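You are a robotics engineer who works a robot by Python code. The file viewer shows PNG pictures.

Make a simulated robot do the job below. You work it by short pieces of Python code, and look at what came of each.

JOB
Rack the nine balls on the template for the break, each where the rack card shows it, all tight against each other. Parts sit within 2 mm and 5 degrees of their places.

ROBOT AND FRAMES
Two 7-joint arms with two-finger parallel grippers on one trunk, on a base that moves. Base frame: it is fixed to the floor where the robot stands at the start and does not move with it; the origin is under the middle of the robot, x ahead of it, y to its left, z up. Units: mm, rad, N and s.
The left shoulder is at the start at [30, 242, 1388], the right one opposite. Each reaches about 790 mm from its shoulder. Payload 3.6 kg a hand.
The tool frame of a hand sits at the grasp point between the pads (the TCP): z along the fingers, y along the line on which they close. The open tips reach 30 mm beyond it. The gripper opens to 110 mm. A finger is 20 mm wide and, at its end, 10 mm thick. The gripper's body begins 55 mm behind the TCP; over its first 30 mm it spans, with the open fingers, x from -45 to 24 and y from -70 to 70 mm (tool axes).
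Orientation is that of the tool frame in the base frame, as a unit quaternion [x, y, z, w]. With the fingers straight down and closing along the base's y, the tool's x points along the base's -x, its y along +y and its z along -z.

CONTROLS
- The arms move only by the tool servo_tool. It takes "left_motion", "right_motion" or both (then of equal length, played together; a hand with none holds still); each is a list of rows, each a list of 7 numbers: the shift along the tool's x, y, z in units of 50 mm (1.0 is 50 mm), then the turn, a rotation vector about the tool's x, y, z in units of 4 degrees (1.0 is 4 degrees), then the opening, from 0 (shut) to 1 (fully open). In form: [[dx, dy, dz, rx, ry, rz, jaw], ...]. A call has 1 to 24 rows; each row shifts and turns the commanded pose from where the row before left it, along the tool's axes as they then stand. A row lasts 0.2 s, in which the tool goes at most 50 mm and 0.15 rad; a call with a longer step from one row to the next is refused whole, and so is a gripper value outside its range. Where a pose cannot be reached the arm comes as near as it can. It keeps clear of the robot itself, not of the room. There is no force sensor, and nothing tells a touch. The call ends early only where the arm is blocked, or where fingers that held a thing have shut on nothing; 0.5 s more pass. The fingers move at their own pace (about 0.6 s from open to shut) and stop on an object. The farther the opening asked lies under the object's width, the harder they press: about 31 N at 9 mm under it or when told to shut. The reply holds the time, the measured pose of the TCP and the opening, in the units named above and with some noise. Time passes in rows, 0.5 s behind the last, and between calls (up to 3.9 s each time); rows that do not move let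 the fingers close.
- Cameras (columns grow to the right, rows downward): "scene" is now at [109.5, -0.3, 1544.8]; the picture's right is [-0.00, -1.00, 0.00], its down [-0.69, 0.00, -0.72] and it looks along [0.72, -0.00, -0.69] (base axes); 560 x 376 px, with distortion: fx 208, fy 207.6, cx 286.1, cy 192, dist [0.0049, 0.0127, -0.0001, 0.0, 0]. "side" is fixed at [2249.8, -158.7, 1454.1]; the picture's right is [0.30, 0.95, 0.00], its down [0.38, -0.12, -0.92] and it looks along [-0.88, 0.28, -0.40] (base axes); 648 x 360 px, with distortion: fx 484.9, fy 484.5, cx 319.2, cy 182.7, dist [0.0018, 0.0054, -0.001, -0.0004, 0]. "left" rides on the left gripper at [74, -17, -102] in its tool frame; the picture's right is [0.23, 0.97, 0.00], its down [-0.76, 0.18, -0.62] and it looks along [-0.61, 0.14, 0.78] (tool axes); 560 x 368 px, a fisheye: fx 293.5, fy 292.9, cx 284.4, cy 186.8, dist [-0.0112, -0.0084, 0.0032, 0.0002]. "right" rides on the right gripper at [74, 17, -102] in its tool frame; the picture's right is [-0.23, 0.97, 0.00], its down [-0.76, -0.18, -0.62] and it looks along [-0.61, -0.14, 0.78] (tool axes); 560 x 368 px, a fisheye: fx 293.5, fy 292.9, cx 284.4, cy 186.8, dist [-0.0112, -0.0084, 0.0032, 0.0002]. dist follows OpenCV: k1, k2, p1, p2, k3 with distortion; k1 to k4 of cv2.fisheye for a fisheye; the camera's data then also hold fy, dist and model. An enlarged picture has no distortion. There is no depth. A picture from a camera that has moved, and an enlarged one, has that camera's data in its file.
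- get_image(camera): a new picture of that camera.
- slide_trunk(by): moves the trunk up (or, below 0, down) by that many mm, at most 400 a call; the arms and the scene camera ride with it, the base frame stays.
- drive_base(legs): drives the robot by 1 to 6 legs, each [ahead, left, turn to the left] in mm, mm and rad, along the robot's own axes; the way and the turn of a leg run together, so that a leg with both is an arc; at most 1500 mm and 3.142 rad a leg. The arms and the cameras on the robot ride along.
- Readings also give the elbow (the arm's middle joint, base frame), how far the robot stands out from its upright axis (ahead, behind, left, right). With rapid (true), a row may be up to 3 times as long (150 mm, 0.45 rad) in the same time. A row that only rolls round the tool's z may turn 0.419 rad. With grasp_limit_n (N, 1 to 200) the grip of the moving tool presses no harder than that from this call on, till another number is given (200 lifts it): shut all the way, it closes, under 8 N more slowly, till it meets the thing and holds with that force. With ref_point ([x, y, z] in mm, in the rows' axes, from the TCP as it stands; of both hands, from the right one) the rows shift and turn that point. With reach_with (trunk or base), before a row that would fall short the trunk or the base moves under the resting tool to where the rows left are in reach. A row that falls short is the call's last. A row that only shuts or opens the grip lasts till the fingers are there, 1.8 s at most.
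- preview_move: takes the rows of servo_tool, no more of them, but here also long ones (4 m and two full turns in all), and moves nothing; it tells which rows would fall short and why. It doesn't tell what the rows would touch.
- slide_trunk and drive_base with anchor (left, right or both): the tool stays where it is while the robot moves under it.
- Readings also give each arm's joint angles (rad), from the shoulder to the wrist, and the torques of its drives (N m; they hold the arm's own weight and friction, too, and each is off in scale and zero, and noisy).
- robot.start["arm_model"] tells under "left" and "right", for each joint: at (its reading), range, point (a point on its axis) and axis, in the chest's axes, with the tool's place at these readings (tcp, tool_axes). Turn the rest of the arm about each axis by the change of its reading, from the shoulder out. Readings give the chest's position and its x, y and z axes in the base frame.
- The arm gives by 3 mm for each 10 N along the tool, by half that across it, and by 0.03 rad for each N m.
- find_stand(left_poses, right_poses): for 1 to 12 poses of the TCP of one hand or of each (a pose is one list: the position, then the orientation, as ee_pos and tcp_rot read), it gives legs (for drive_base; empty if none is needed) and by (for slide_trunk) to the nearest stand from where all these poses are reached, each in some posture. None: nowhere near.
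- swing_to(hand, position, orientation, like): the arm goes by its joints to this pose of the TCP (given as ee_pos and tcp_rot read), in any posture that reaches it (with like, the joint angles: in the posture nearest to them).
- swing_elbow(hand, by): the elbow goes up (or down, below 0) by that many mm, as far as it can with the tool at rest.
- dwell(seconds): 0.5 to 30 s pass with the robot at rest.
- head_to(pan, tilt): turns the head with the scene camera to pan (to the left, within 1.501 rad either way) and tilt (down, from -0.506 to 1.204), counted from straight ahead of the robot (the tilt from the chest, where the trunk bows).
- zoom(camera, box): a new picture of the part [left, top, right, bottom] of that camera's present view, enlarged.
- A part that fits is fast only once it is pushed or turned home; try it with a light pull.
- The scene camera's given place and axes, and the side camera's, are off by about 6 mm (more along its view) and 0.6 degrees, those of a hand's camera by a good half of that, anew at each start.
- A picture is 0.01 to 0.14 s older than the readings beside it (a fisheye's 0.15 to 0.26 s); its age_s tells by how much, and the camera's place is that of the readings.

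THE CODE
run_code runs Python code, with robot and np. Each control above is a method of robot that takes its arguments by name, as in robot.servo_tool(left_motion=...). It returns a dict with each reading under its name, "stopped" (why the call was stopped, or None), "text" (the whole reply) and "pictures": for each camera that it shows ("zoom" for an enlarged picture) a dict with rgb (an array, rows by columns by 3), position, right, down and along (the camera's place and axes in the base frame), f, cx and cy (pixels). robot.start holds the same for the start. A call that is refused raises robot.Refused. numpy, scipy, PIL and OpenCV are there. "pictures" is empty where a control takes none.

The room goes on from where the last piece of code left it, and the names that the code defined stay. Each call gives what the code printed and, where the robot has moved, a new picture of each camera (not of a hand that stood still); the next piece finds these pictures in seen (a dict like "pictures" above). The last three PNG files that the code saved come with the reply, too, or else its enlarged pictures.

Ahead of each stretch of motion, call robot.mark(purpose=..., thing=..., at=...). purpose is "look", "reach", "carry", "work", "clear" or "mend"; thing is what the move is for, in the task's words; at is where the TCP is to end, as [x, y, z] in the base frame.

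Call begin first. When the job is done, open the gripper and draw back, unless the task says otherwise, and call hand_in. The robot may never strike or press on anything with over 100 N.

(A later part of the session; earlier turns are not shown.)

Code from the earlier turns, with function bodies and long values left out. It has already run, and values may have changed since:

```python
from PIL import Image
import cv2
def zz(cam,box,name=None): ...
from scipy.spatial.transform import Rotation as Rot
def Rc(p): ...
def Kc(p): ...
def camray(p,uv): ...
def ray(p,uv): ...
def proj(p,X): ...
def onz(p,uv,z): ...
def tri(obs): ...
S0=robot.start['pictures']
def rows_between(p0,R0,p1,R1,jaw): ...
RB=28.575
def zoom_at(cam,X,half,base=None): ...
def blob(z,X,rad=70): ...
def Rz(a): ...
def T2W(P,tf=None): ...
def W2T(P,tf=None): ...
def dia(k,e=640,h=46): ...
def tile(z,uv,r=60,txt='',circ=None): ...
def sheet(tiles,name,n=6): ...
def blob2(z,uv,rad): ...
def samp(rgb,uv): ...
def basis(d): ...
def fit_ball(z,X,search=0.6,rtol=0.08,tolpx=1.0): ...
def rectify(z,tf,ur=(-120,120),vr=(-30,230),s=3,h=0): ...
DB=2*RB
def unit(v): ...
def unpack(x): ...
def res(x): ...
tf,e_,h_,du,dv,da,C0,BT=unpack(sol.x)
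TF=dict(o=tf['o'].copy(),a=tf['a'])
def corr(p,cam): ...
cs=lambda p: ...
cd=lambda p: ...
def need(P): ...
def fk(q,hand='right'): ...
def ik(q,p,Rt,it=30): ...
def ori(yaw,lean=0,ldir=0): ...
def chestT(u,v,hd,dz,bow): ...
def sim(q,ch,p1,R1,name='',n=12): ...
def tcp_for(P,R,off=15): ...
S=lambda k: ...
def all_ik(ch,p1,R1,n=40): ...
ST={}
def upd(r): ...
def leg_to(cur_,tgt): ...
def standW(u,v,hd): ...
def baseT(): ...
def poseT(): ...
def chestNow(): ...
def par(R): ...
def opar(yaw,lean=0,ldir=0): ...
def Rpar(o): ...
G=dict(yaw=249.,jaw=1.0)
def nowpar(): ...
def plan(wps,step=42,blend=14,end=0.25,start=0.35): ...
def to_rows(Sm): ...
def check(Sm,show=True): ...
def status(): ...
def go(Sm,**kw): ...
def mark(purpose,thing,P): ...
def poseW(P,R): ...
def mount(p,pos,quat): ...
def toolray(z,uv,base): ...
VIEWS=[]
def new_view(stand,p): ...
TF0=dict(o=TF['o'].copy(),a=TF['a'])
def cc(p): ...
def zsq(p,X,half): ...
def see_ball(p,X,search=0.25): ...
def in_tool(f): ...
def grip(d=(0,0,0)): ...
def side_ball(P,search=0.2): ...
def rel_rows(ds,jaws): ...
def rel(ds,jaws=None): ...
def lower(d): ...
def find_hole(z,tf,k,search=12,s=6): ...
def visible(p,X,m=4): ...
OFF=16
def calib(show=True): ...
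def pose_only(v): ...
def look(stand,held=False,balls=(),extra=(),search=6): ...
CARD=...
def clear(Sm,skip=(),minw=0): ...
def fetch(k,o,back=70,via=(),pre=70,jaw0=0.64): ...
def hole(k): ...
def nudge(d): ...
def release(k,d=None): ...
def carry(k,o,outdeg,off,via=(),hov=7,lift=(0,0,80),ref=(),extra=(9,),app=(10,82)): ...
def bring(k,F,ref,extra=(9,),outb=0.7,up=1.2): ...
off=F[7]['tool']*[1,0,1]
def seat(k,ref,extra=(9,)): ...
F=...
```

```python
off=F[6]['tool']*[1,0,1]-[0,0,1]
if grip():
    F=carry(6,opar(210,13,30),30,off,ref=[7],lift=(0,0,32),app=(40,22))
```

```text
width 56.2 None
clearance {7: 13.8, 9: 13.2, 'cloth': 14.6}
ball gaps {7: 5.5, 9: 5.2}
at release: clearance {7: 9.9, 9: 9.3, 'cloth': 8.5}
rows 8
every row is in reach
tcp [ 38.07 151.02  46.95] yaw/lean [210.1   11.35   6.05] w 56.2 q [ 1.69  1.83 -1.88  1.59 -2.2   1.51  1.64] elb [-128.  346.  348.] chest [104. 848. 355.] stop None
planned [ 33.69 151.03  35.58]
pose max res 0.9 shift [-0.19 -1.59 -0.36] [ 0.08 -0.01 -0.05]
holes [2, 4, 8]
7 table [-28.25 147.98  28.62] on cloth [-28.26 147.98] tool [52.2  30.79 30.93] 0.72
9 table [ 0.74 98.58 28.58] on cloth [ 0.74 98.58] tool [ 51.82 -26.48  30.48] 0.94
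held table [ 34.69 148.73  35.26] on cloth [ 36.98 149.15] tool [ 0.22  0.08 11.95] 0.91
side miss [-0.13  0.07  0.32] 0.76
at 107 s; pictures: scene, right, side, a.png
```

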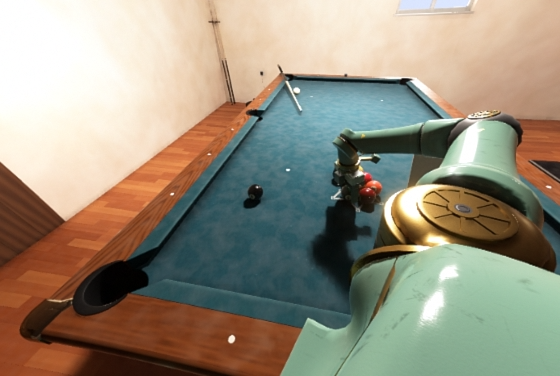

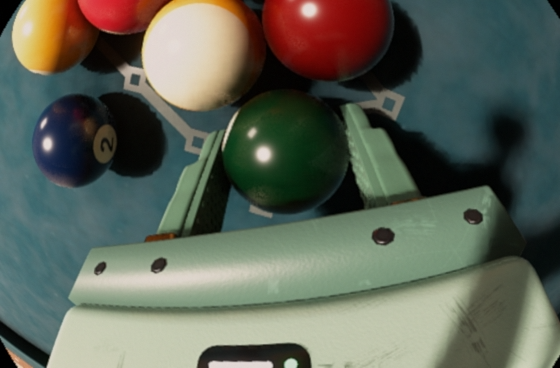

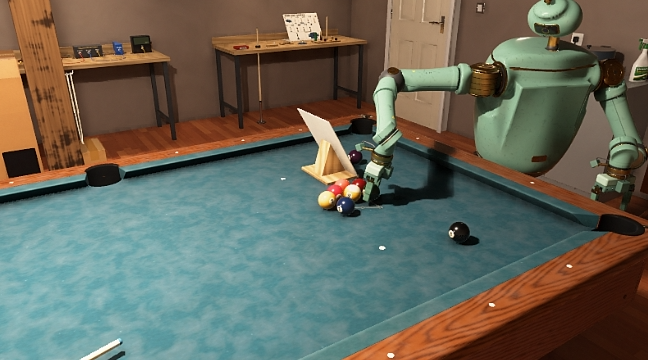

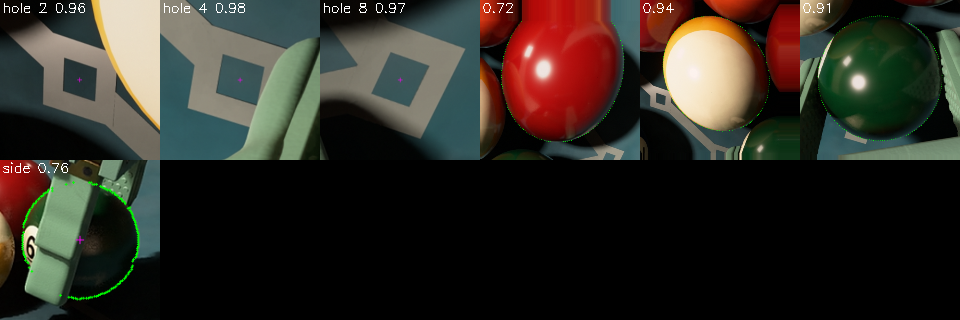

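```python
F=bring(6,F,[7],up=0.8,outb=0.9)
```

```text
[-5.42 -0.24 -5.89]
tcp [ 32.59 151.42  41.85] yaw/lean [210.1   11.35   6.05] w 56.2 q [ 1.69  1.83 -1.9   1.59 -2.19  1.49  1.64] elb [-129.  349.  346.] chest [104. 848. 355.] stop None
pose max res 1.0 shift [-0.41 -0.82 -0.5 ] [ 0.02 -0.03 -0.06]
holes [2, 4]
7 table [-28.38 148.01  28.57] on cloth [-28.38 148.01] tool [49.49 28.45 25.25] 0.73
9 table [ 0.52 98.56 28.47] on cloth [ 0.5 98.6] tool [ 49.2  -28.82  24.9 ] 0.96
held table [ 29.98 148.84  30.5 ] on cloth [ 30.65 148.97] tool [ 0.22  0.06 11.96] 0.90
side miss [0.4  0.67 0.24] 0.69
at 108 s; pictures: scene, right, side, a.png
```

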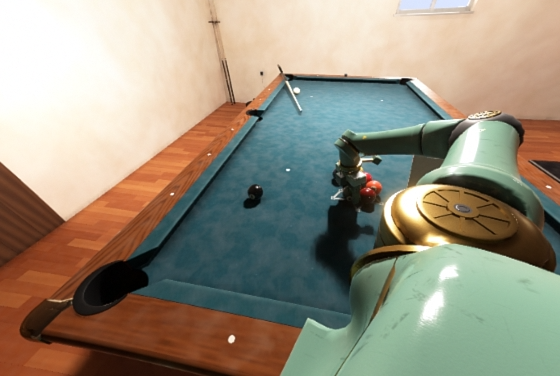

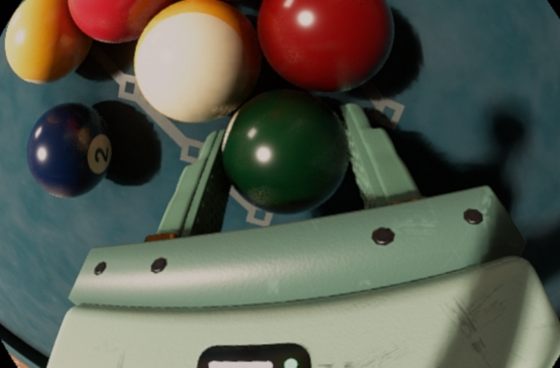

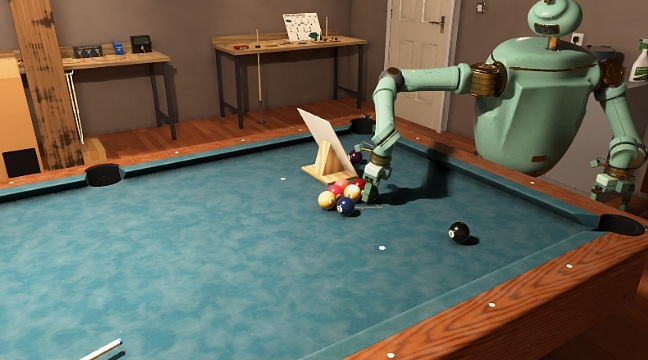

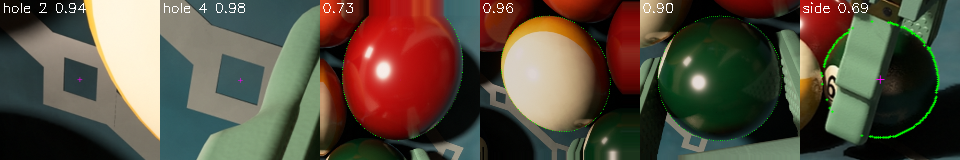

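```python
def seat(k,ref,d=None,extra=(9,)):
    release(k,d); BT[k]=hole(k); F=look(2,False,balls=ref,extra=list(extra)+[k])
    ok=k in F and np.linalg.norm(F[k]['P'][:2]-hole(k)[:2])<1.0
    if 9 in F and F[9]['frac']>0.5: BT[9]=F[9]['P'].copy(); ok=ok and np.linalg.norm(BT[9]-hole(9))<1.6
    print('seated',ok); return ok
if seat(6,[7],[-1.1,-0.6,-1.8]): F=fetch(8,opar(255,12,110))
```

```text
tcp [ 31.95 150.56  40.45] yaw/lean [210.1   11.35   6.05] w 68.2 q [ 1.69  1.83 -1.9   1.58 -2.19  1.48  1.64] elb [-122.  348.  347.] chest [104. 848. 355.] stop None
pose max res 0.8 shift [-0.75 -1.2  -0.1 ] [-0.    0.01 -0.02]
holes ['a']
7 table [-28.49 148.1   28.53] on cloth [-28.49 148.09] tool [48.54 29.   22.48] 0.82
9 table [ 0.4  97.98 28.25] on cloth [ 0.36 98.09] tool [ 48.56 -28.85  22.28] 0.91
6 table [ 28.56 147.97  28.31] on cloth [ 28.47 147.95] tool [ 0.4   0.41 11.53] 0.86
seated True
clearance {6: 5.1, 7: 11.5, 8: 13.1, 9: 11.4, 'cloth': 6.0}
rows 13
every row is in reach
tcp [365.68 203.6   43.25] yaw/lean [254.79  -4.13  11.27] w 83.4 q [ 1.55  1.12 -1.62  1.34 -2.21  1.41  1.35] elb [ 82. 310. 310.] chest [104. 848. 355.] stop None
pose max res 0.0 shift [0. 0. 0.] [0. 0. 0.]
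holes []
8 table [367.99 202.35  28.26] on cloth [367.88 202.25] tool [-2.13 -0.94 14.37] 0.67
at 112 s; pictures: scene, right, side, a.png
```

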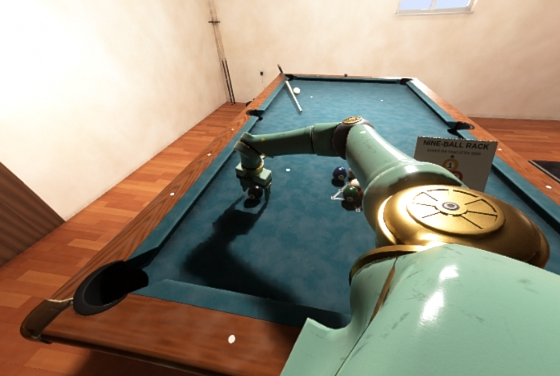

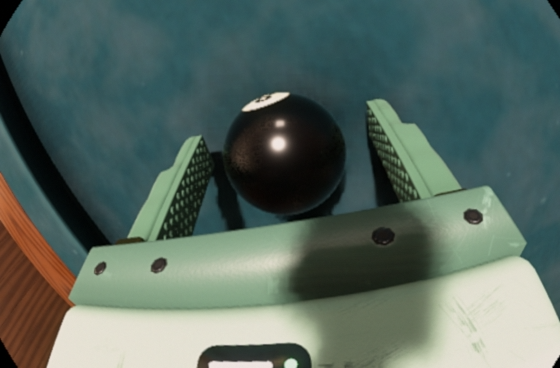

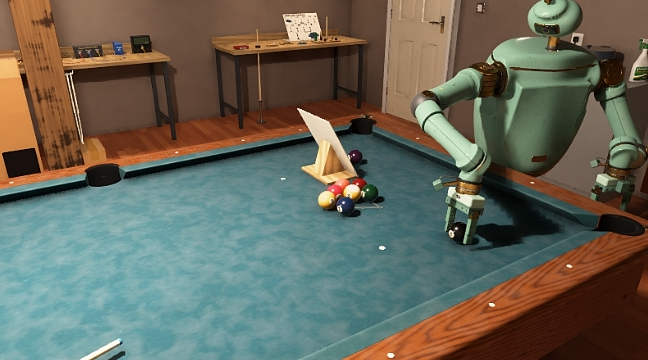

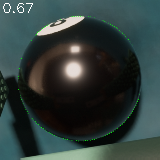

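```python
off=F[8]['tool']*[1,0,1]-[0,0,0.8]
if grip():
    F=carry(8,opar(270,13,90),90,off,ref=[7,6],lift=(0,0,32),via=[([110,262,76],opar(267,13,93),0)],app=(48,22))
```

```text
width 56.1 None
clearance {6: 11.7, 7: 11.7, 'cloth': 13.1}
ball gaps {6: 5.5, 7: 5.5}
at release: clearance {6: 7.8, 7: 7.8, 'cloth': 10.8}
rows 14
every row is in reach
tcp [  1.66 203.7   49.45] yaw/lean [269.83  -0.27  12.97] w 56.1 q [ 1.56  2.13 -1.87  1.94 -2.17  1.12  0.83] elb [-197.  404.  374.] chest [104. 848. 355.] stop None
planned [  0.   203.38  35.58]
pose max res 0.8 shift [-0.01  0.58 -1.48] [ 0.02 -0.04 -0.11]
holes ['a', 'b']
7 table [-28.51 148.18  28.69] on cloth [-28.52 148.17] tool [49.58 29.21 30.79] 0.70
6 table [ 28.57 148.08  28.35] on cloth [ 28.5 148.1] tool [ 49.56 -27.87  31.33] 0.91
held table [  0.61 202.19  34.03] on cloth [  1.29 204.03] tool [-1.89  0.07 13.63] 0.73
side miss [0.19 0.26 0.04] 0.39
at 117 s; pictures: scene, right, side, a.png
```

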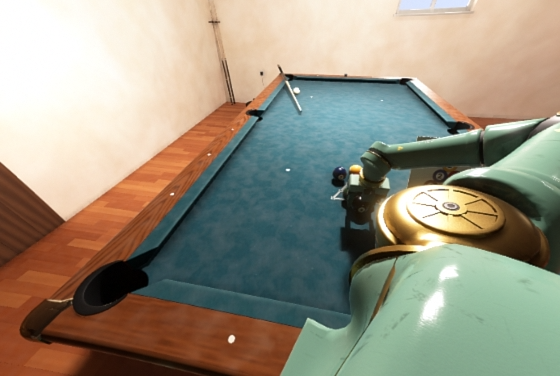

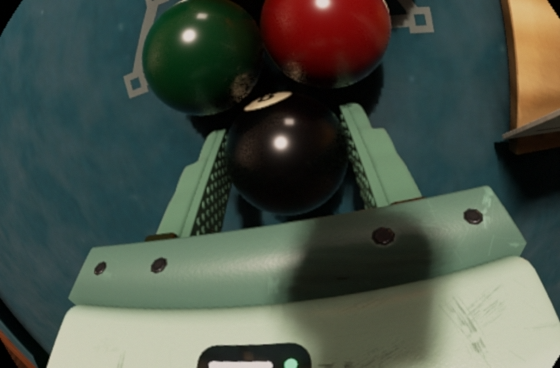

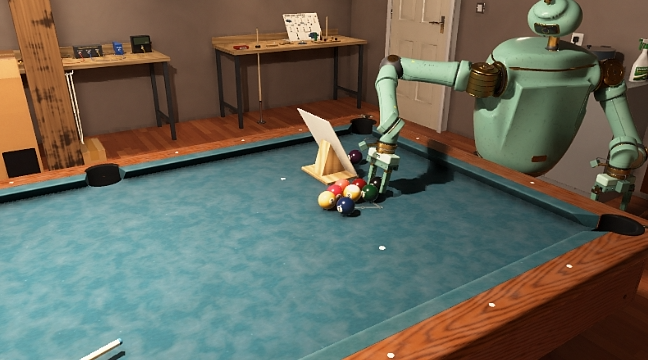

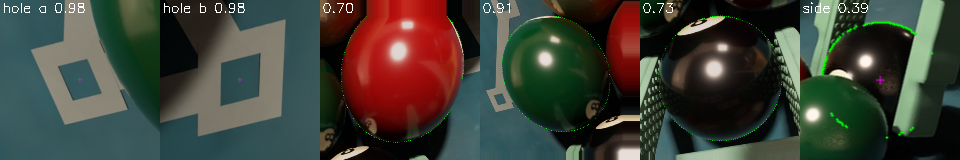

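```python
F=bring(8,F,[7,6],up=0.5,outb=0.7)
p0,o0=nowpar()
for o in (opar(290,8,90),opar(270,12,60),opar(315,5,90)):
    R=Rpar(o); Pg=tcp_for(BT[4],R,OFF); via=[([-70,295,115],(o+o0)/2,0.76)]
    Sm=plan([(p0-Rpar(o0)[:,2]*70,o0,0.64)]+via+[(Pg-R[:,2]*70,o,0.76),(Pg,o,0.76)],blend=12); Sm[0,6]=0.62; Sm[:,6]=np.maximum(Sm[:,6],0.62)
    clear(Sm,[8]); check(Sm); q=np.array(ST['right_joint angles']); ch=chestNow()
    for s in list(Sm[4::4])+[Sm[-1]]: q=sim(q,ch,s[:3],Rpar(s[3:6]),n=4)
```

```text
[-0.61 -4.11 -4.95]
tcp [ -0.88 200.33  43.85] yaw/lean [269.83  -0.27  12.97] w 56.1 q [ 1.57  2.11 -1.88  1.91 -2.16  1.1   0.83] elb [-196.  405.  374.] chest [104. 849. 355.] stop None
pose max res 44.8 shift [ 0.14 -0.78 -1.43] [ 0.34  0.3  -0.04]
holes [8, 'a', 'b']
7 table [-28.93 147.96  28.26] on cloth [-28.9  147.97] tool [46.17 28.82 24.71] 0.74
6 table [ 28.13 147.83  28.2 ] on cloth [ 28.   147.85] tool [ 46.25 -28.24  25.28] 0.85
held table [ -0.25 197.35  28.32] on cloth [ -0.28 197.27] tool [-1.93  0.06 13.66] 0.65
side miss [ 0.09 -0.29 -0.57] 0.41
clearance {4: 13.2, 6: 9.3, 7: 9.7, 'cloth': 10.9}
rows 12
every row is in reach
           [ 1.44  2.47 -1.71  2.22 -2.06  1.18  0.56] err 0.000 elb [-244.  492.  426.] minz 385 wr [-54. 313. 301.] ext 320
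           [ 0.96  2.57 -2.    2.01 -1.13  0.5  -0.3 ] err 0.103 elb [-199.  501.  525.] minz 435 wr [-198.  334.  289.] ext 371
           [ 1.23  2.52 -2.24  1.75 -1.14  0.52 -0.53] err 0.000 elb [-237.  506.  464.] minz 464 wr [-268.  335.  233.] ext 430
           [ 1.23  2.52 -2.24  1.75 -1.14  0.52 -0.53] err 0.000 elb [-237.  506.  464.] minz 464 wr [-268.  335.  233.] ext 430
clearance {4: 13.2, 6: 9.2, 7: 9.7, 'cloth': 7.7}
rows 12
every row is in reach
           [ 1.45  2.45 -1.7   2.23 -2.13  1.23  0.73] err 0.000 elb [-242.  487.  423.] minz 384 wr [-46. 314. 300.] ext 317
           [ 0.9   2.57 -1.98  2.1  -1.44  0.42  0.38] err 0.104 elb [-188.  496.  537.] minz 430 wr [-179.  346.  289.] ext 350
           [ 1.13  2.47 -2.24  1.84 -1.42  0.36  0.23] err 0.000 elb [-222.  490.  479.] minz 479 wr [-247.  343.  230.] ext 410
           [ 1.13  2.47 -2.24  1.84 -1.42  0.36  0.23] err 0.000 elb [-222.  490.  479.] minz 479 wr [-247.  343.  230.] ext 410
clearance {4: 13.2, 6: 9.3, 7: 9.7, 'card': 32.1, 'cloth': 10.8}
rows 12
every row is in reach
           [ 1.41  2.45 -1.69  2.2  -2.02  1.17  0.4 ] err 0.000 elb [-239.  486.  431.] minz 386 wr [-52. 307. 301.] ext 325
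           [ 1.01  2.57 -1.97  1.98 -1.21  0.63 -0.66] err 0.094 elb [-206.  503.  518.] minz 440 wr [-196.  323.  291.] ext 378
           [ 1.26  2.52 -2.21  1.72 -1.21  0.64 -0.97] err 0.000 elb [-240.  507.  457.] minz 457 wr [-268.  324.  234.] ext 437
           [ 1.26  2.52 -2.21  1.72 -1.21  0.64 -0.97] err 0.000 elb [-240.  507.  457.] minz 457 wr [-268.  324.  234.] ext 437
at 119 s; pictures: scene, right, side, a.png
```

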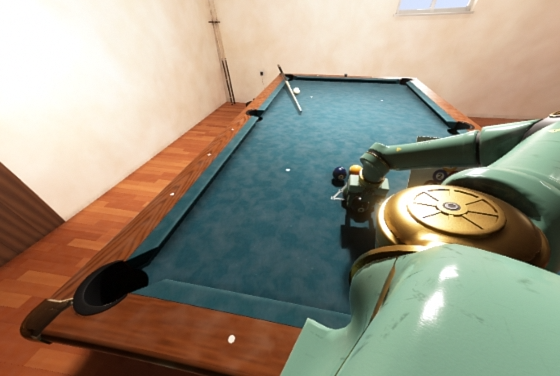

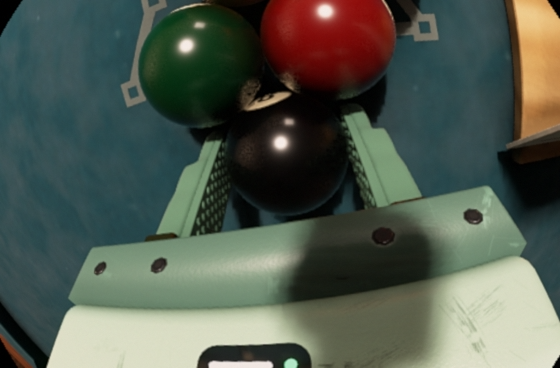

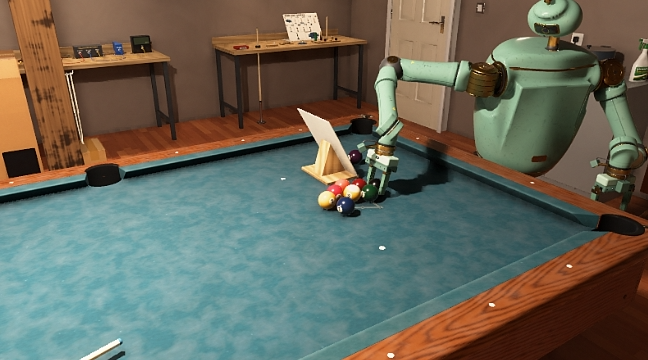

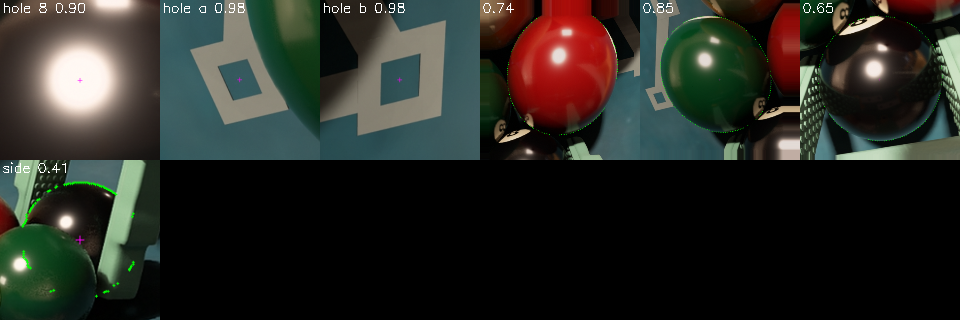

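```python
_vis0=visible
def visible(p,X,m=4):
    if not _vis0(p,X,m): return False
    P=W2T(X); c_=W2T(cc(p)['position']); d=unit(P-c_)
    if P[2]>5: return True
    pt,Rt=poseT(); occ=list(BT.values())+([pt+Rt@[0,0,15]] if G['jaw']==0 else [])
    return all(np.linalg.norm(np.cross(B_-c_,d))>RB for B_ in occ)
if seat(8,[7,6],extra=()):
    p0,o0=nowpar(); o=opar(290,6,90)
    F=fetch(4,o,via=[([-70,285,115],(o+o0)/2,0.76)])
```

```text
tcp [ -0.54 200.04  43.35] yaw/lean [270.    -0.2   13.04] w 68.2 q [ 1.57  2.11 -1.89  1.91 -2.16  1.1   0.83] elb [-193.  401.  374.] chest [104. 849. 355.] stop None
pose max res 0.5 shift [ 0.77 -0.91 -0.74] [0.02 0.01 0.01]
holes ['a', 'b']
7 table [-28.5  148.03  28.72] on cloth [-28.51 148.03] tool [45.92 29.16 24.28] 0.74
6 table [ 28.58 147.97  28.35] on cloth [ 28.5  147.98] tool [ 45.83 -27.91  24.76] 0.87
8 table [  0.09 197.46  28.81] on cloth [  0.12 197.54] tool [-2.29  0.61 13.28] 0.74
seated True
clearance {4: 13.2, 6: 9.2, 7: 9.3, 8: 5.1, 'cloth': 10.8}
rows 12
every row is in reach
tcp [-268.45  307.02   43.55] yaw/lean [290.05  -0.11   5.84] w 84.3 q [ 1.1   2.42 -2.27  1.71 -0.78  0.46 -0.77] elb [-215.  472.  479.] chest [104. 849. 355.] stop None
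pose max res 0.0 shift [0. 0. 0.] [0. 0. 0.]
holes []
4 table [-267.68  307.17   29.67] on cloth [-267.75  307.71] tool [-2.32 -1.67 14.48] 0.73
at 122 s; pictures: scene, right, side, a.png
```

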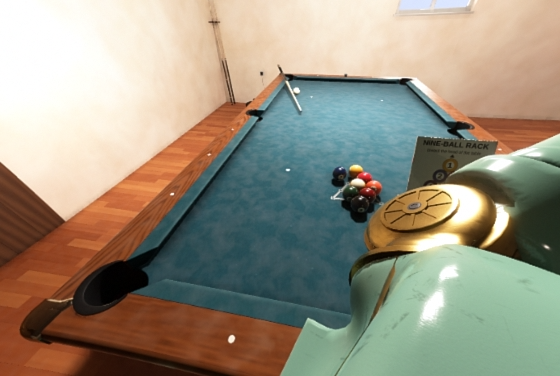

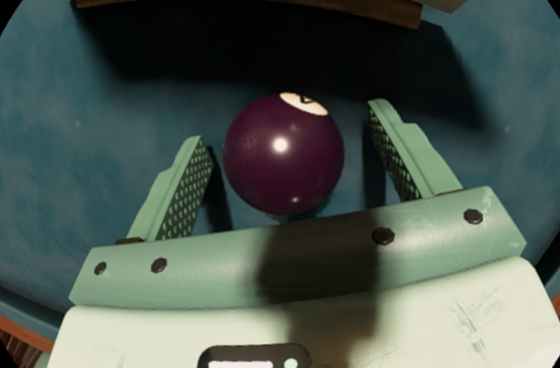

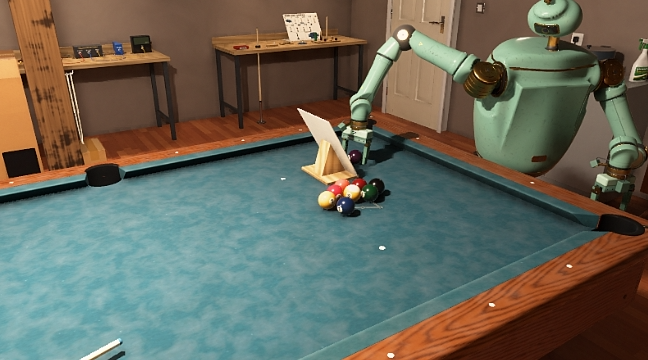

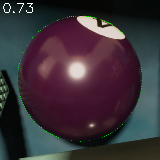

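```python
off=F[4]['tool']*[1,0,1]-[0,0,0.8]
BT[2]=np.array([65.7,25.6,RB])
for yw in(320,325,330):
    o=opar(yw,4,60); R=Rpar(o); print(yw,end=' '); clear(np.array([np.r_[hole(4)-R@off+[5.2,-3,7],o,0.51],np.r_[hole(4)-R@off+[5.2,-3,7],o,0.51],np.r_[hole(4)-R@off,o,0.62]]),[4])
if grip():
    F=carry(4,opar(323,4,60),335,off,ref=[6,2],lift=(5,5,70),via=[([-60,275,122],opar(303,6,80),0)],app=(8,78))
```

```text
320 clearance {1: 36.4, 2: 9.0, 3: 23.5, 6: 19.4, 9: 6.7, 'cloth': 9.2}
325 clearance {1: 37.3, 2: 6.4, 3: 25.3, 6: 16.4, 9: 9.8, 'cloth': 9.2}
330 clearance {1: 37.8, 2: 4.2, 3: 27.7, 6: 13.4, 9: 12.8, 'cloth': 9.2}
width 56.4 None
clearance {2: 7.3, 3: 35.4, 6: 22.5, 7: 36.8, 8: 34.7, 9: 14.5, 'cloth': 16.6}
ball gaps {2: 13.8, 6: 5.2, 7: 34.0, 8: 22.1, 9: 5.3}
at release: clearance {1: 36.9, 2: 11.0, 3: 24.5, 6: 17.6, 9: 8.6, 'cloth': 9.2}
rows 17
every row is in reach
tcp [65.22 94.98 49.05] yaw/lean [322.89   1.8    3.71] w 56.4 q [-0.25  1.92 -0.57  1.24 -1.    0.9  -0.63] elb [-14. 313. 421.] chest [104. 848. 355.] stop None
planned [62.42 96.15 35.58]
pose max res 4.3 shift [-0.69 -1.2   2.29] [-0.11  0.07  0.07]
holes []
2 table [65.17 25.32 26.1 ] on cloth [66.09 25.7 ] tool [40.71 51.07 30.57] 0.88
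held table [62.33 92.95 38.95] on cloth [57.78 97.19] tool [-2.33  0.08 13.4 ] 0.72
side miss [-1.67  0.18  3.01] 0.70
at 127 s; pictures: scene, right, side, a.png
```

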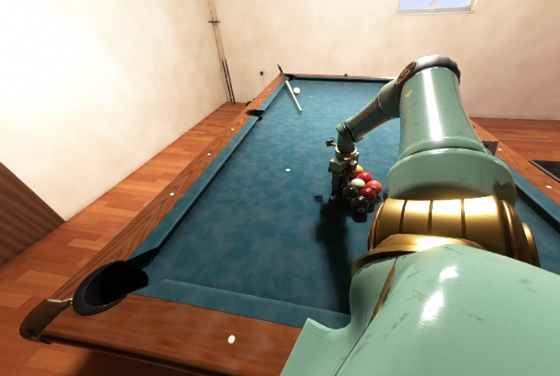

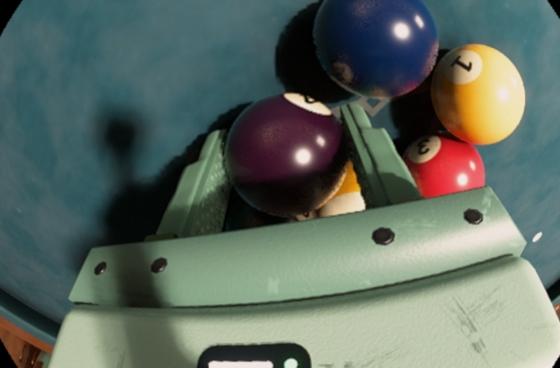

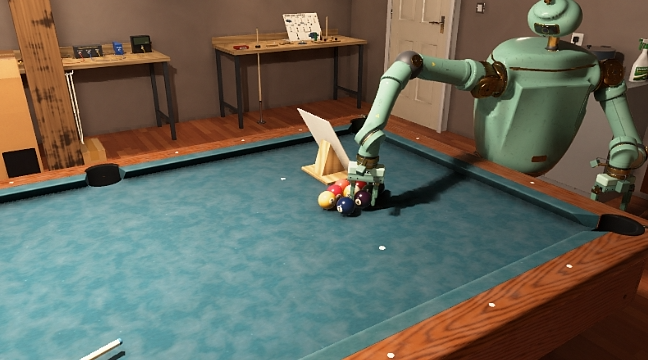

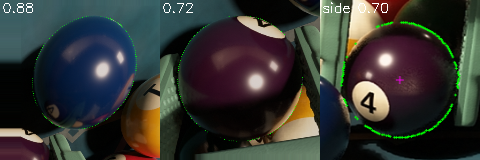

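```python
VIEWS.pop(); F=look(2,True,balls=[1,3],extra=[2]); print(side_ball(BT[2],0.35)['P'],side_ball(BT[1])['P'])
z=zz('right',[310,60,430,150],'b.png')
```

```text
pose max res 4.6 shift [-0.77 -1.17  2.53] [-0.28 -0.    0.08]
holes []
1 table [-0.37 -0.32 27.36] on cloth [0.71 0.11] tool [  4.22 110.98  33.82] 0.99
2 table [64.93 25.29 26.39] on cloth [65.75 25.62] tool [40.66 51.12 30.64] 0.86
held table [62.23 92.95 39.21] on cloth [57.54 97.29] tool [-2.32  0.08 13.39] 0.73
side miss [-1.8   0.21  3.25] 0.70
[65.92 25.71 28.58] [ 0.23 -0.1  28.58]
at 127 s; pictures: a.png, b.png
```

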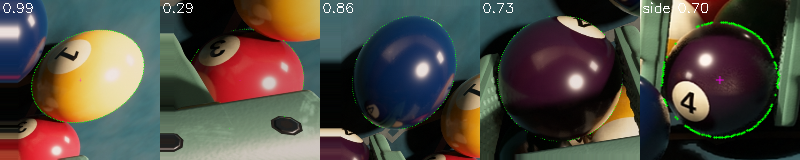

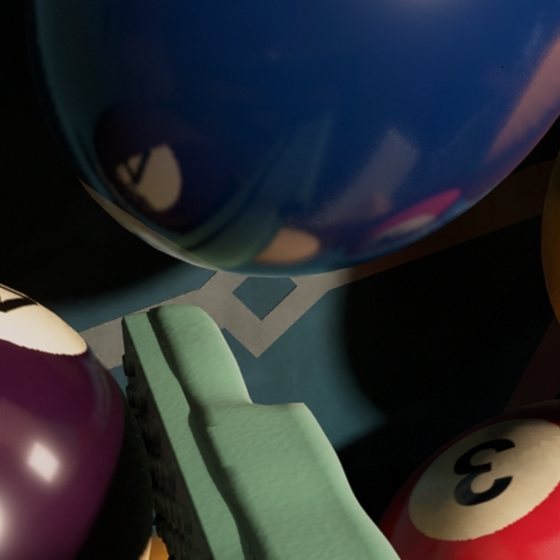

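```python
upd(robot.dwell(seconds=0.5)); status()
VIEWS.pop(); F=look(2,True,balls=[1,2,3])
```

```text
tcp [65.01 95.35 49.15] yaw/lean [322.89   1.8    3.71] w 56.4 q [-0.25  1.92 -0.57  1.24 -1.    0.9  -0.63] elb [-14. 313. 421.] chest [104. 848. 355.] stop None
pose max res 1.0 shift [-0.09 -0.73 -1.84] [ 0.04 -0.    0.02]
holes []
1 table [ 0.26 -0.07 28.92] on cloth [-0.06 -0.19] tool [  4.48 112.    27.45] 0.98
2 table [65.69 25.7  28.57] on cloth [65.69 25.7 ] tool [41.01 52.01 24.  ] 0.86
3 table [-28.61  49.2   29.  ] on cloth [-29.1   49.21] tool [-48.3   90.32  25.22] 0.33
held table [62.88 93.82 35.02] on cloth [60.06 96.47] tool [-2.34  0.07 13.38] 0.81
side miss [-0.03 -0.1  -0.08] 0.64
at 128 s; pictures: scene, side, a.png
```

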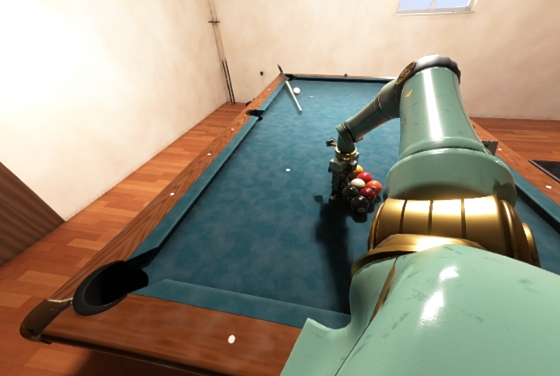

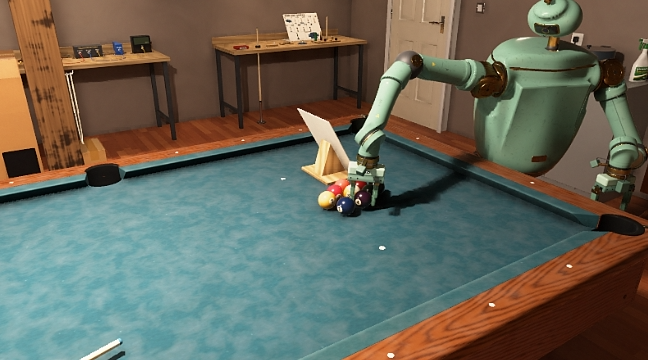

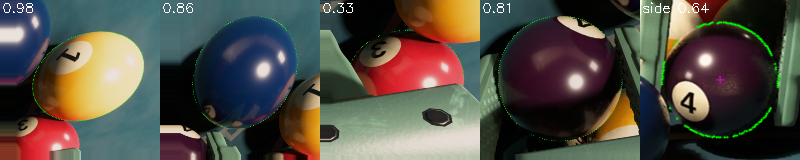

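```python
F=bring(4,F,[1,2,3],extra=(),up=0.6,outb=0.7)
```

```text
[-5.27  4.58 -5.84]
tcp [59.7  99.53 42.65] yaw/lean [322.89   1.8    3.71] w 56.4 q [-0.23  1.92 -0.61  1.26 -0.99  0.86 -0.62] elb [-17. 314. 424.] chest [104. 848. 355.] stop None
pose max res 0.5 shift [-0.88 -0.73 -0.01] [0.   0.01 0.03]
holes []
1 table [ 0.27 -0.1  28.81] on cloth [ 0.05 -0.21] tool [ 12.11 113.36  21.73] 0.97
2 table [65.55 25.61 28.37] on cloth [65.62 25.65] tool [48.51 53.48 18.48] 0.83
3 table [-28.44  49.22  28.93] on cloth [-28.85  49.21] tool [-40.59  91.58  19.3 ] 0.41
held table [57.48 99.1  28.95] on cloth [57.32 99.25] tool [-2.36  0.07 13.38] 0.79
side miss [0.2  0.29 0.05] 0.81
at 129 s; pictures: scene, right, side, a.png
```

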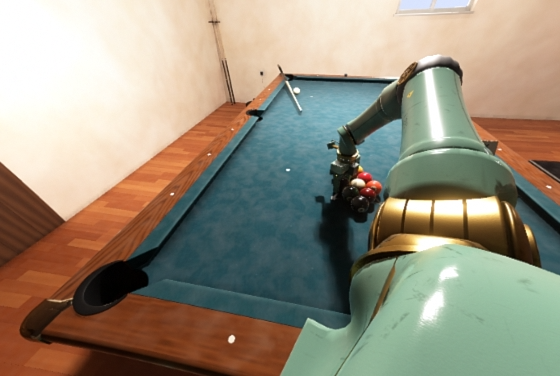

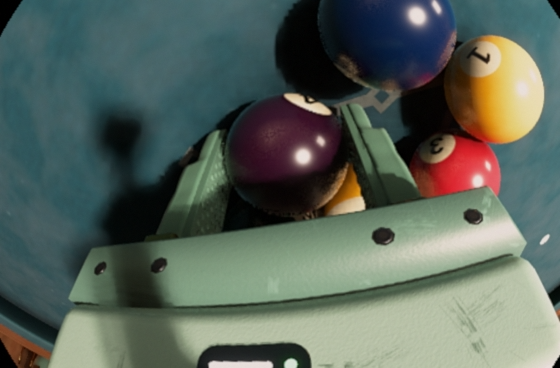

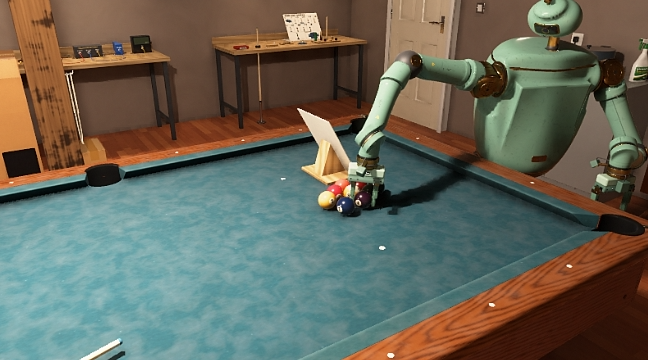

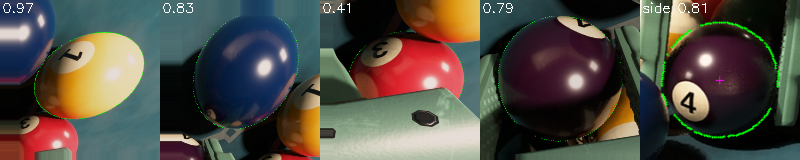

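```python
if seat(4,[1,2],extra=()):
    OUT=np.array([np.cos(np.radians(330)),np.sin(np.radians(330)),0]); LAT=np.array([0.5,np.sqrt(3)/2,0])
    R=Rot.from_rotvec(np.radians(5)*LAT).as_matrix()@ori(330,31,60); o=par(R); o[0]%=360; print(o)
    JF=0.19; FORK=np.array([-36.7,0,19.])
    Pc=BT[2]-R@FORK; Ps=Pc+OUT*9; p0,o0=nowpar()
    Sm=plan([(p0-Rpar(o0)[:,2]*72,o0,0.62),(Ps+OUT*3-R[:,2]*75,o,JF),(Ps,o,JF)],step=32,blend=8,end=0.15)
    Sm=np.vstack([Sm,Sm[-1:]])
    ok=clear(Sm); Pe=hole(2)-R@FORK; print('push',end=' '); ok=clear(np.array([np.r_[Ps,o,JF],np.r_[Pe,o,JF]]),[2]) and ok
    q=np.array(ST['right_joint angles']); ch=chestNow()
    for s in Sm[3::3]: q=sim(q,ch,s[:3],Rpar(s[3:6]),n=4)
    if check(Sm) and ok:
        mark('reach','ball 2',Ps)
        if go(Sm): F=look(2,False,balls=[1,4,3],extra=[2]); print(Ps,VIEWS[-1]['pose'][0])
```

```text
tcp [ 60.42 100.69  43.35] yaw/lean [322.89   1.8    3.71] w 68.3 q [-0.22  1.92 -0.61  1.26 -0.99  0.86 -0.62] elb [-17. 314. 424.] chest [104. 848. 355.] stop None
pose max res 0.7 shift [-0.82 -1.14  0.52] [-0.    0.01  0.03]
holes []
1 table [ 0.29 -0.02 28.83] on cloth [ 0.06 -0.13] tool [ 12.36 113.42  22.07] 0.97
2 table [65.61 25.63 28.43] on cloth [65.67 25.66] tool [48.81 53.54 18.76] 0.83
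4 table [57.31 98.48 28.7 ] on cloth [57.26 98.53] tool [-1.9   0.78 14.15] 0.77
seated True
[331.39  19.42  24.63]
clearance {1: 41.3, 2: 8.5, 3: 28.1, 4: 2.9, 6: 18.0, 9: 8.0, 'cloth': 4.6}
push clearance {1: 14.5, 4: 5.5, 6: 24.4, 'cloth': 4.6}
           [-0.1   2.1  -0.73  1.36 -0.95  0.91 -0.63] err 0.000 elb [ -7. 332. 476.] minz 437 wr [ 81. 118. 302.] ext 503
           [-0.66  2.28 -0.41  1.21 -1.13  0.8  -0.3 ] err 0.000 elb [101. 328. 453.] minz 453 wr [187. 118. 273.] ext 527
           [-1.    2.19 -0.2   0.94 -1.1   0.77 -0.36] err 0.000 elb [106. 313. 384.] minz 384 wr [176.  92. 211.] ext 561
rows 11
every row is in reach
tcp [110.05  10.21  41.25] yaw/lean [331.8   19.7   24.43] w 20.9 q [-1.05  2.18 -0.16  0.9  -1.08  0.78 -0.4 ] elb [102. 311. 373.] chest [104. 848. 355.] stop None
pose max res 0.0 shift [0. 0. 0.] [0. 0. 0.]
holes []
[111.28  10.58  41.6 ] [112.13   8.95  40.69]
at 132 s; pictures: scene, right, side, a.png
```

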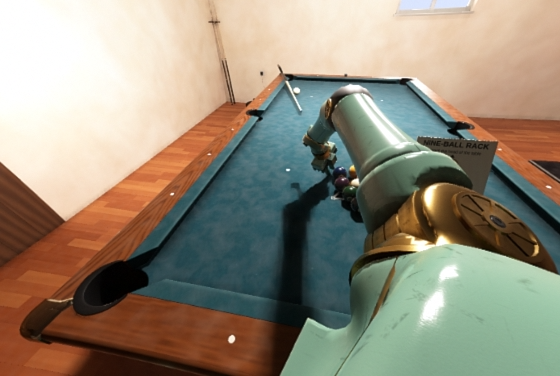

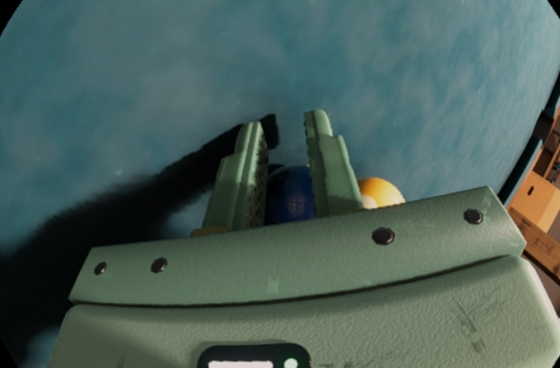

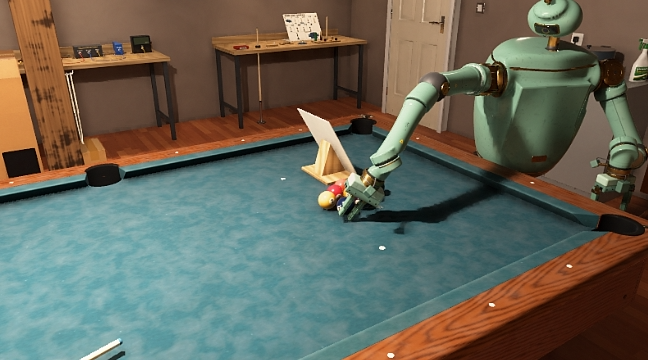

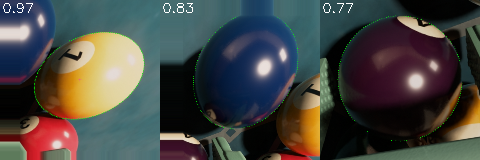

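```python
def outline(z,X,n=60):
    d=X-z['position'];L=np.linalg.norm(d);d=d/L;al=np.arcsin(RB/L);e1,e2=basis(d);th=np.arange(n)*2*np.pi/n
    return proj(z,z['position']+100*(np.cos(al)*d+np.sin(al)*(np.cos(th)[:,None]*e1+np.sin(th)[:,None]*e2)))
def overlay(z,Ps_,tf,name,sc=1.5,pts=()):
    im=cv2.resize(z['rgb'],None,fx=sc,fy=sc,interpolation=cv2.INTER_CUBIC); im=np.clip((im/255.)**0.7*255,0,255).astype(np.uint8)
    for P in Ps_:
        for q in outline(z,T2W(P,tf)): cv2.circle(im,tuple(int(round(x)) for x in (q+0.5)*sc-0.5),1,(0,255,0),-1)
    for P in pts: cv2.circle(im,tuple(int(round(x)) for x in (proj(z,T2W(P,tf))[0]+0.5)*sc-0.5),2,(255,0,255),-1)
    Image.fromarray(im).save(name)
def views(P2):
    pt,Rt=poseT(); w=ST['right_gripper_width']/2; tips=[pt+Rt@[x,y,30] for x in(-10,10) for y in(-w,w)]
    overlay(cc(zz('right',[190,100,430,250])),[P2,BT[1],BT[4]],TF,'a.png')
    overlay(cd(zz('side',[305,175,395,228])),[P2,BT[1],BT[4],BT[3]],TF0,'b.png',pts=tips)
    z=zz('scene',[295,140,385,205]); overlay(z,[],TF,'c.png')
views(BT[2])
p=robot.get_image(camera='right')['pictures']['right']
for k in(1,2):
    f=see_ball(p,T2W(BT[k]),0.2); pt,Rt=poseT(); print(k,in_tool(f),f['frac'],Rt.T@(BT[k]-pt))
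```

```text
1 [-88.13  42.87  48.16] 0.2833333333333333 [-88.8   43.52  50.98]
2 [-45.85  -2.15  18.13] 0.14444444444444443 [-44.71  -1.37  19.08]
at 132 s; pictures: a.png, b.png, c.png
```

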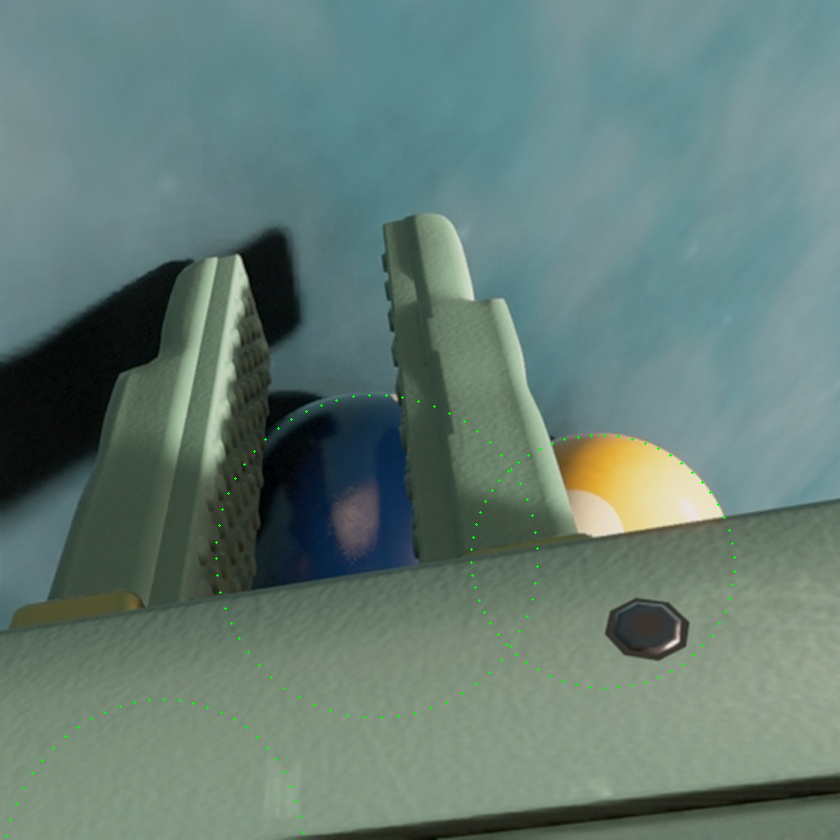

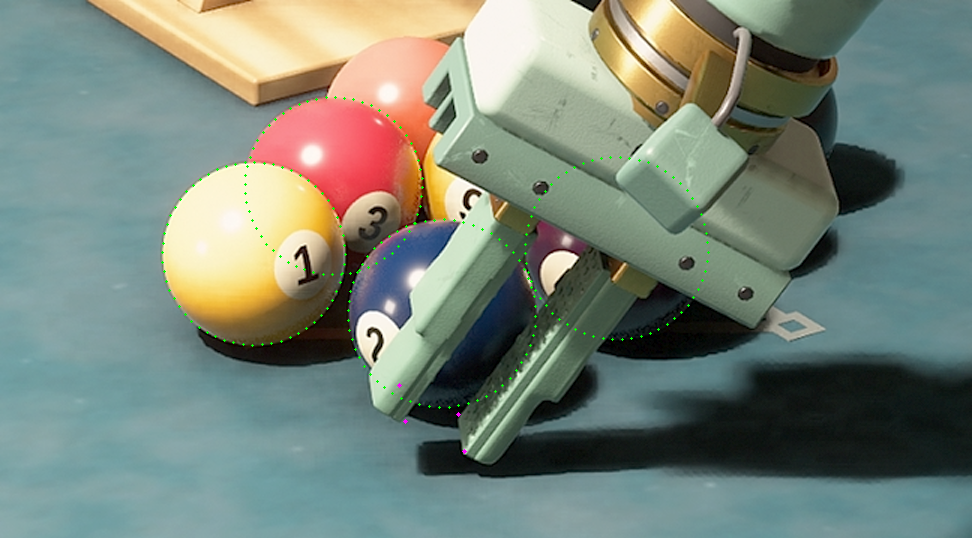

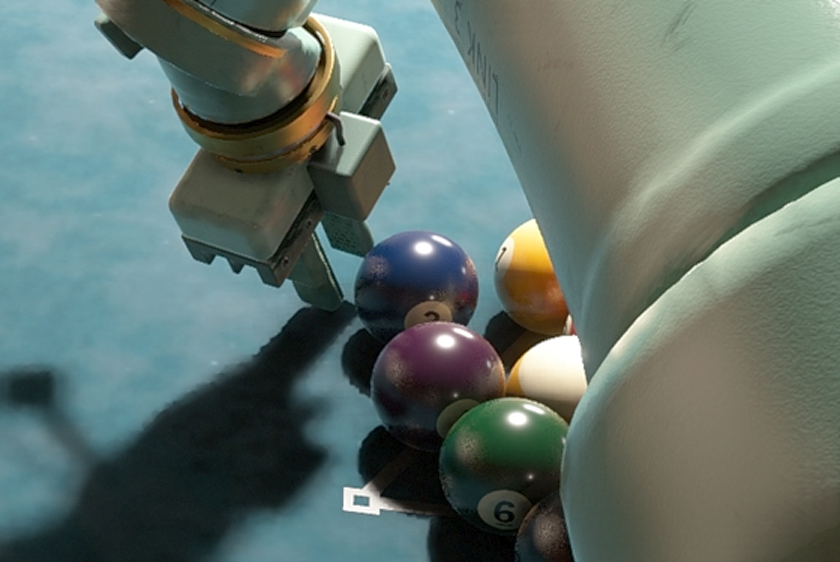

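```python
def head_balls(ks,box=[295,140,385,205]):
    z=zz('scene',box); Rf=Rc(S0['scene']); M=Rc(z)@Rf.T@Rot.from_rotvec(C0['scene'][1]).as_matrix()@Rf
    q=dict(z); q['right'],q['down'],q['along']=M.T; q['position']=z['position']+Rc(z)@Rf.T@C0['scene'][0]; out={}
    for k in ks:
        f=fit_ball(q,T2W(BT[k]),0.35,0.03); c_=W2T(q['position']); d=f['d']@Rz(TF['a']); out[k]=(c_+d*(RB-c_[2])/d[2],round(f['frac'],2))
    return out
hb=head_balls([2,4,6]); print({k:(v[0]-BT[k],v[1]) for k,v in hb.items()}); HB={k:v[0]-BT[k] for k,v in hb.items()}
st=[3.5,3,1.8,1.6]+[2.4]*10+[1.6,0.8]; lat=[1.0,0.8,0.1,0.1]+[0.2]*8+[0]*4; up=[0.6,0.4]+[0]*14
ds=[-OUT*a_+LAT*b_+[0,0,c_] for a_,b_,c_ in zip(st,lat,up)]; print(sum(st),sum(lat))
t=robot.preview_move(right_motion=rel_rows(ds,[JF]*len(ds)))['text']; print(t)
if 'every row' in t:
    mark('work','ball 2',Pe); rel(ds+[np.zeros(3)])
    pt,Rt=poseT(); BT[2]=BT[2]-OUT*28+LAT*1.8
    hb=head_balls([2,4,6]); print({k:(v[0]-HB[k],v[1]) for k,v in hb.items()}); s=side_ball(BT[2]); print(s['P'],s['frac'],'expected',BT[2],'fork',pt+Rt@FORK)
    views(BT[2])
```

```text
{2: (array([ 0.64,  5.45, -0.  ]), 0.79), 4: (array([ 0.53,  4.71, -0.  ]), 0.67), 6: (array([ 0.43,  4.52, -0.  ]), 0.66)}
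36.3 3.6
every row is in reach
tcp [81.26 30.49 41.85] yaw/lean [331.68  19.66  24.55] w 20.9 q [-0.88  2.18 -0.34  1.11 -1.15  0.65 -0.24] elb [ 94. 315. 402.] chest [104. 848. 355.] stop None
{2: (array([42.83, 39.71, 28.57]), 0.64), 4: (array([57.06, 98.31, 28.58]), 0.77), 6: (array([ 28.44, 148.19,  28.57]), 0.74)}
[43.6  40.1  28.58] 0.6 expected [42.35 41.16 28.57] fork [43.36 40.92 29.09]
at 136 s; pictures: scene, right, side, a.png, b.png, c.png
```

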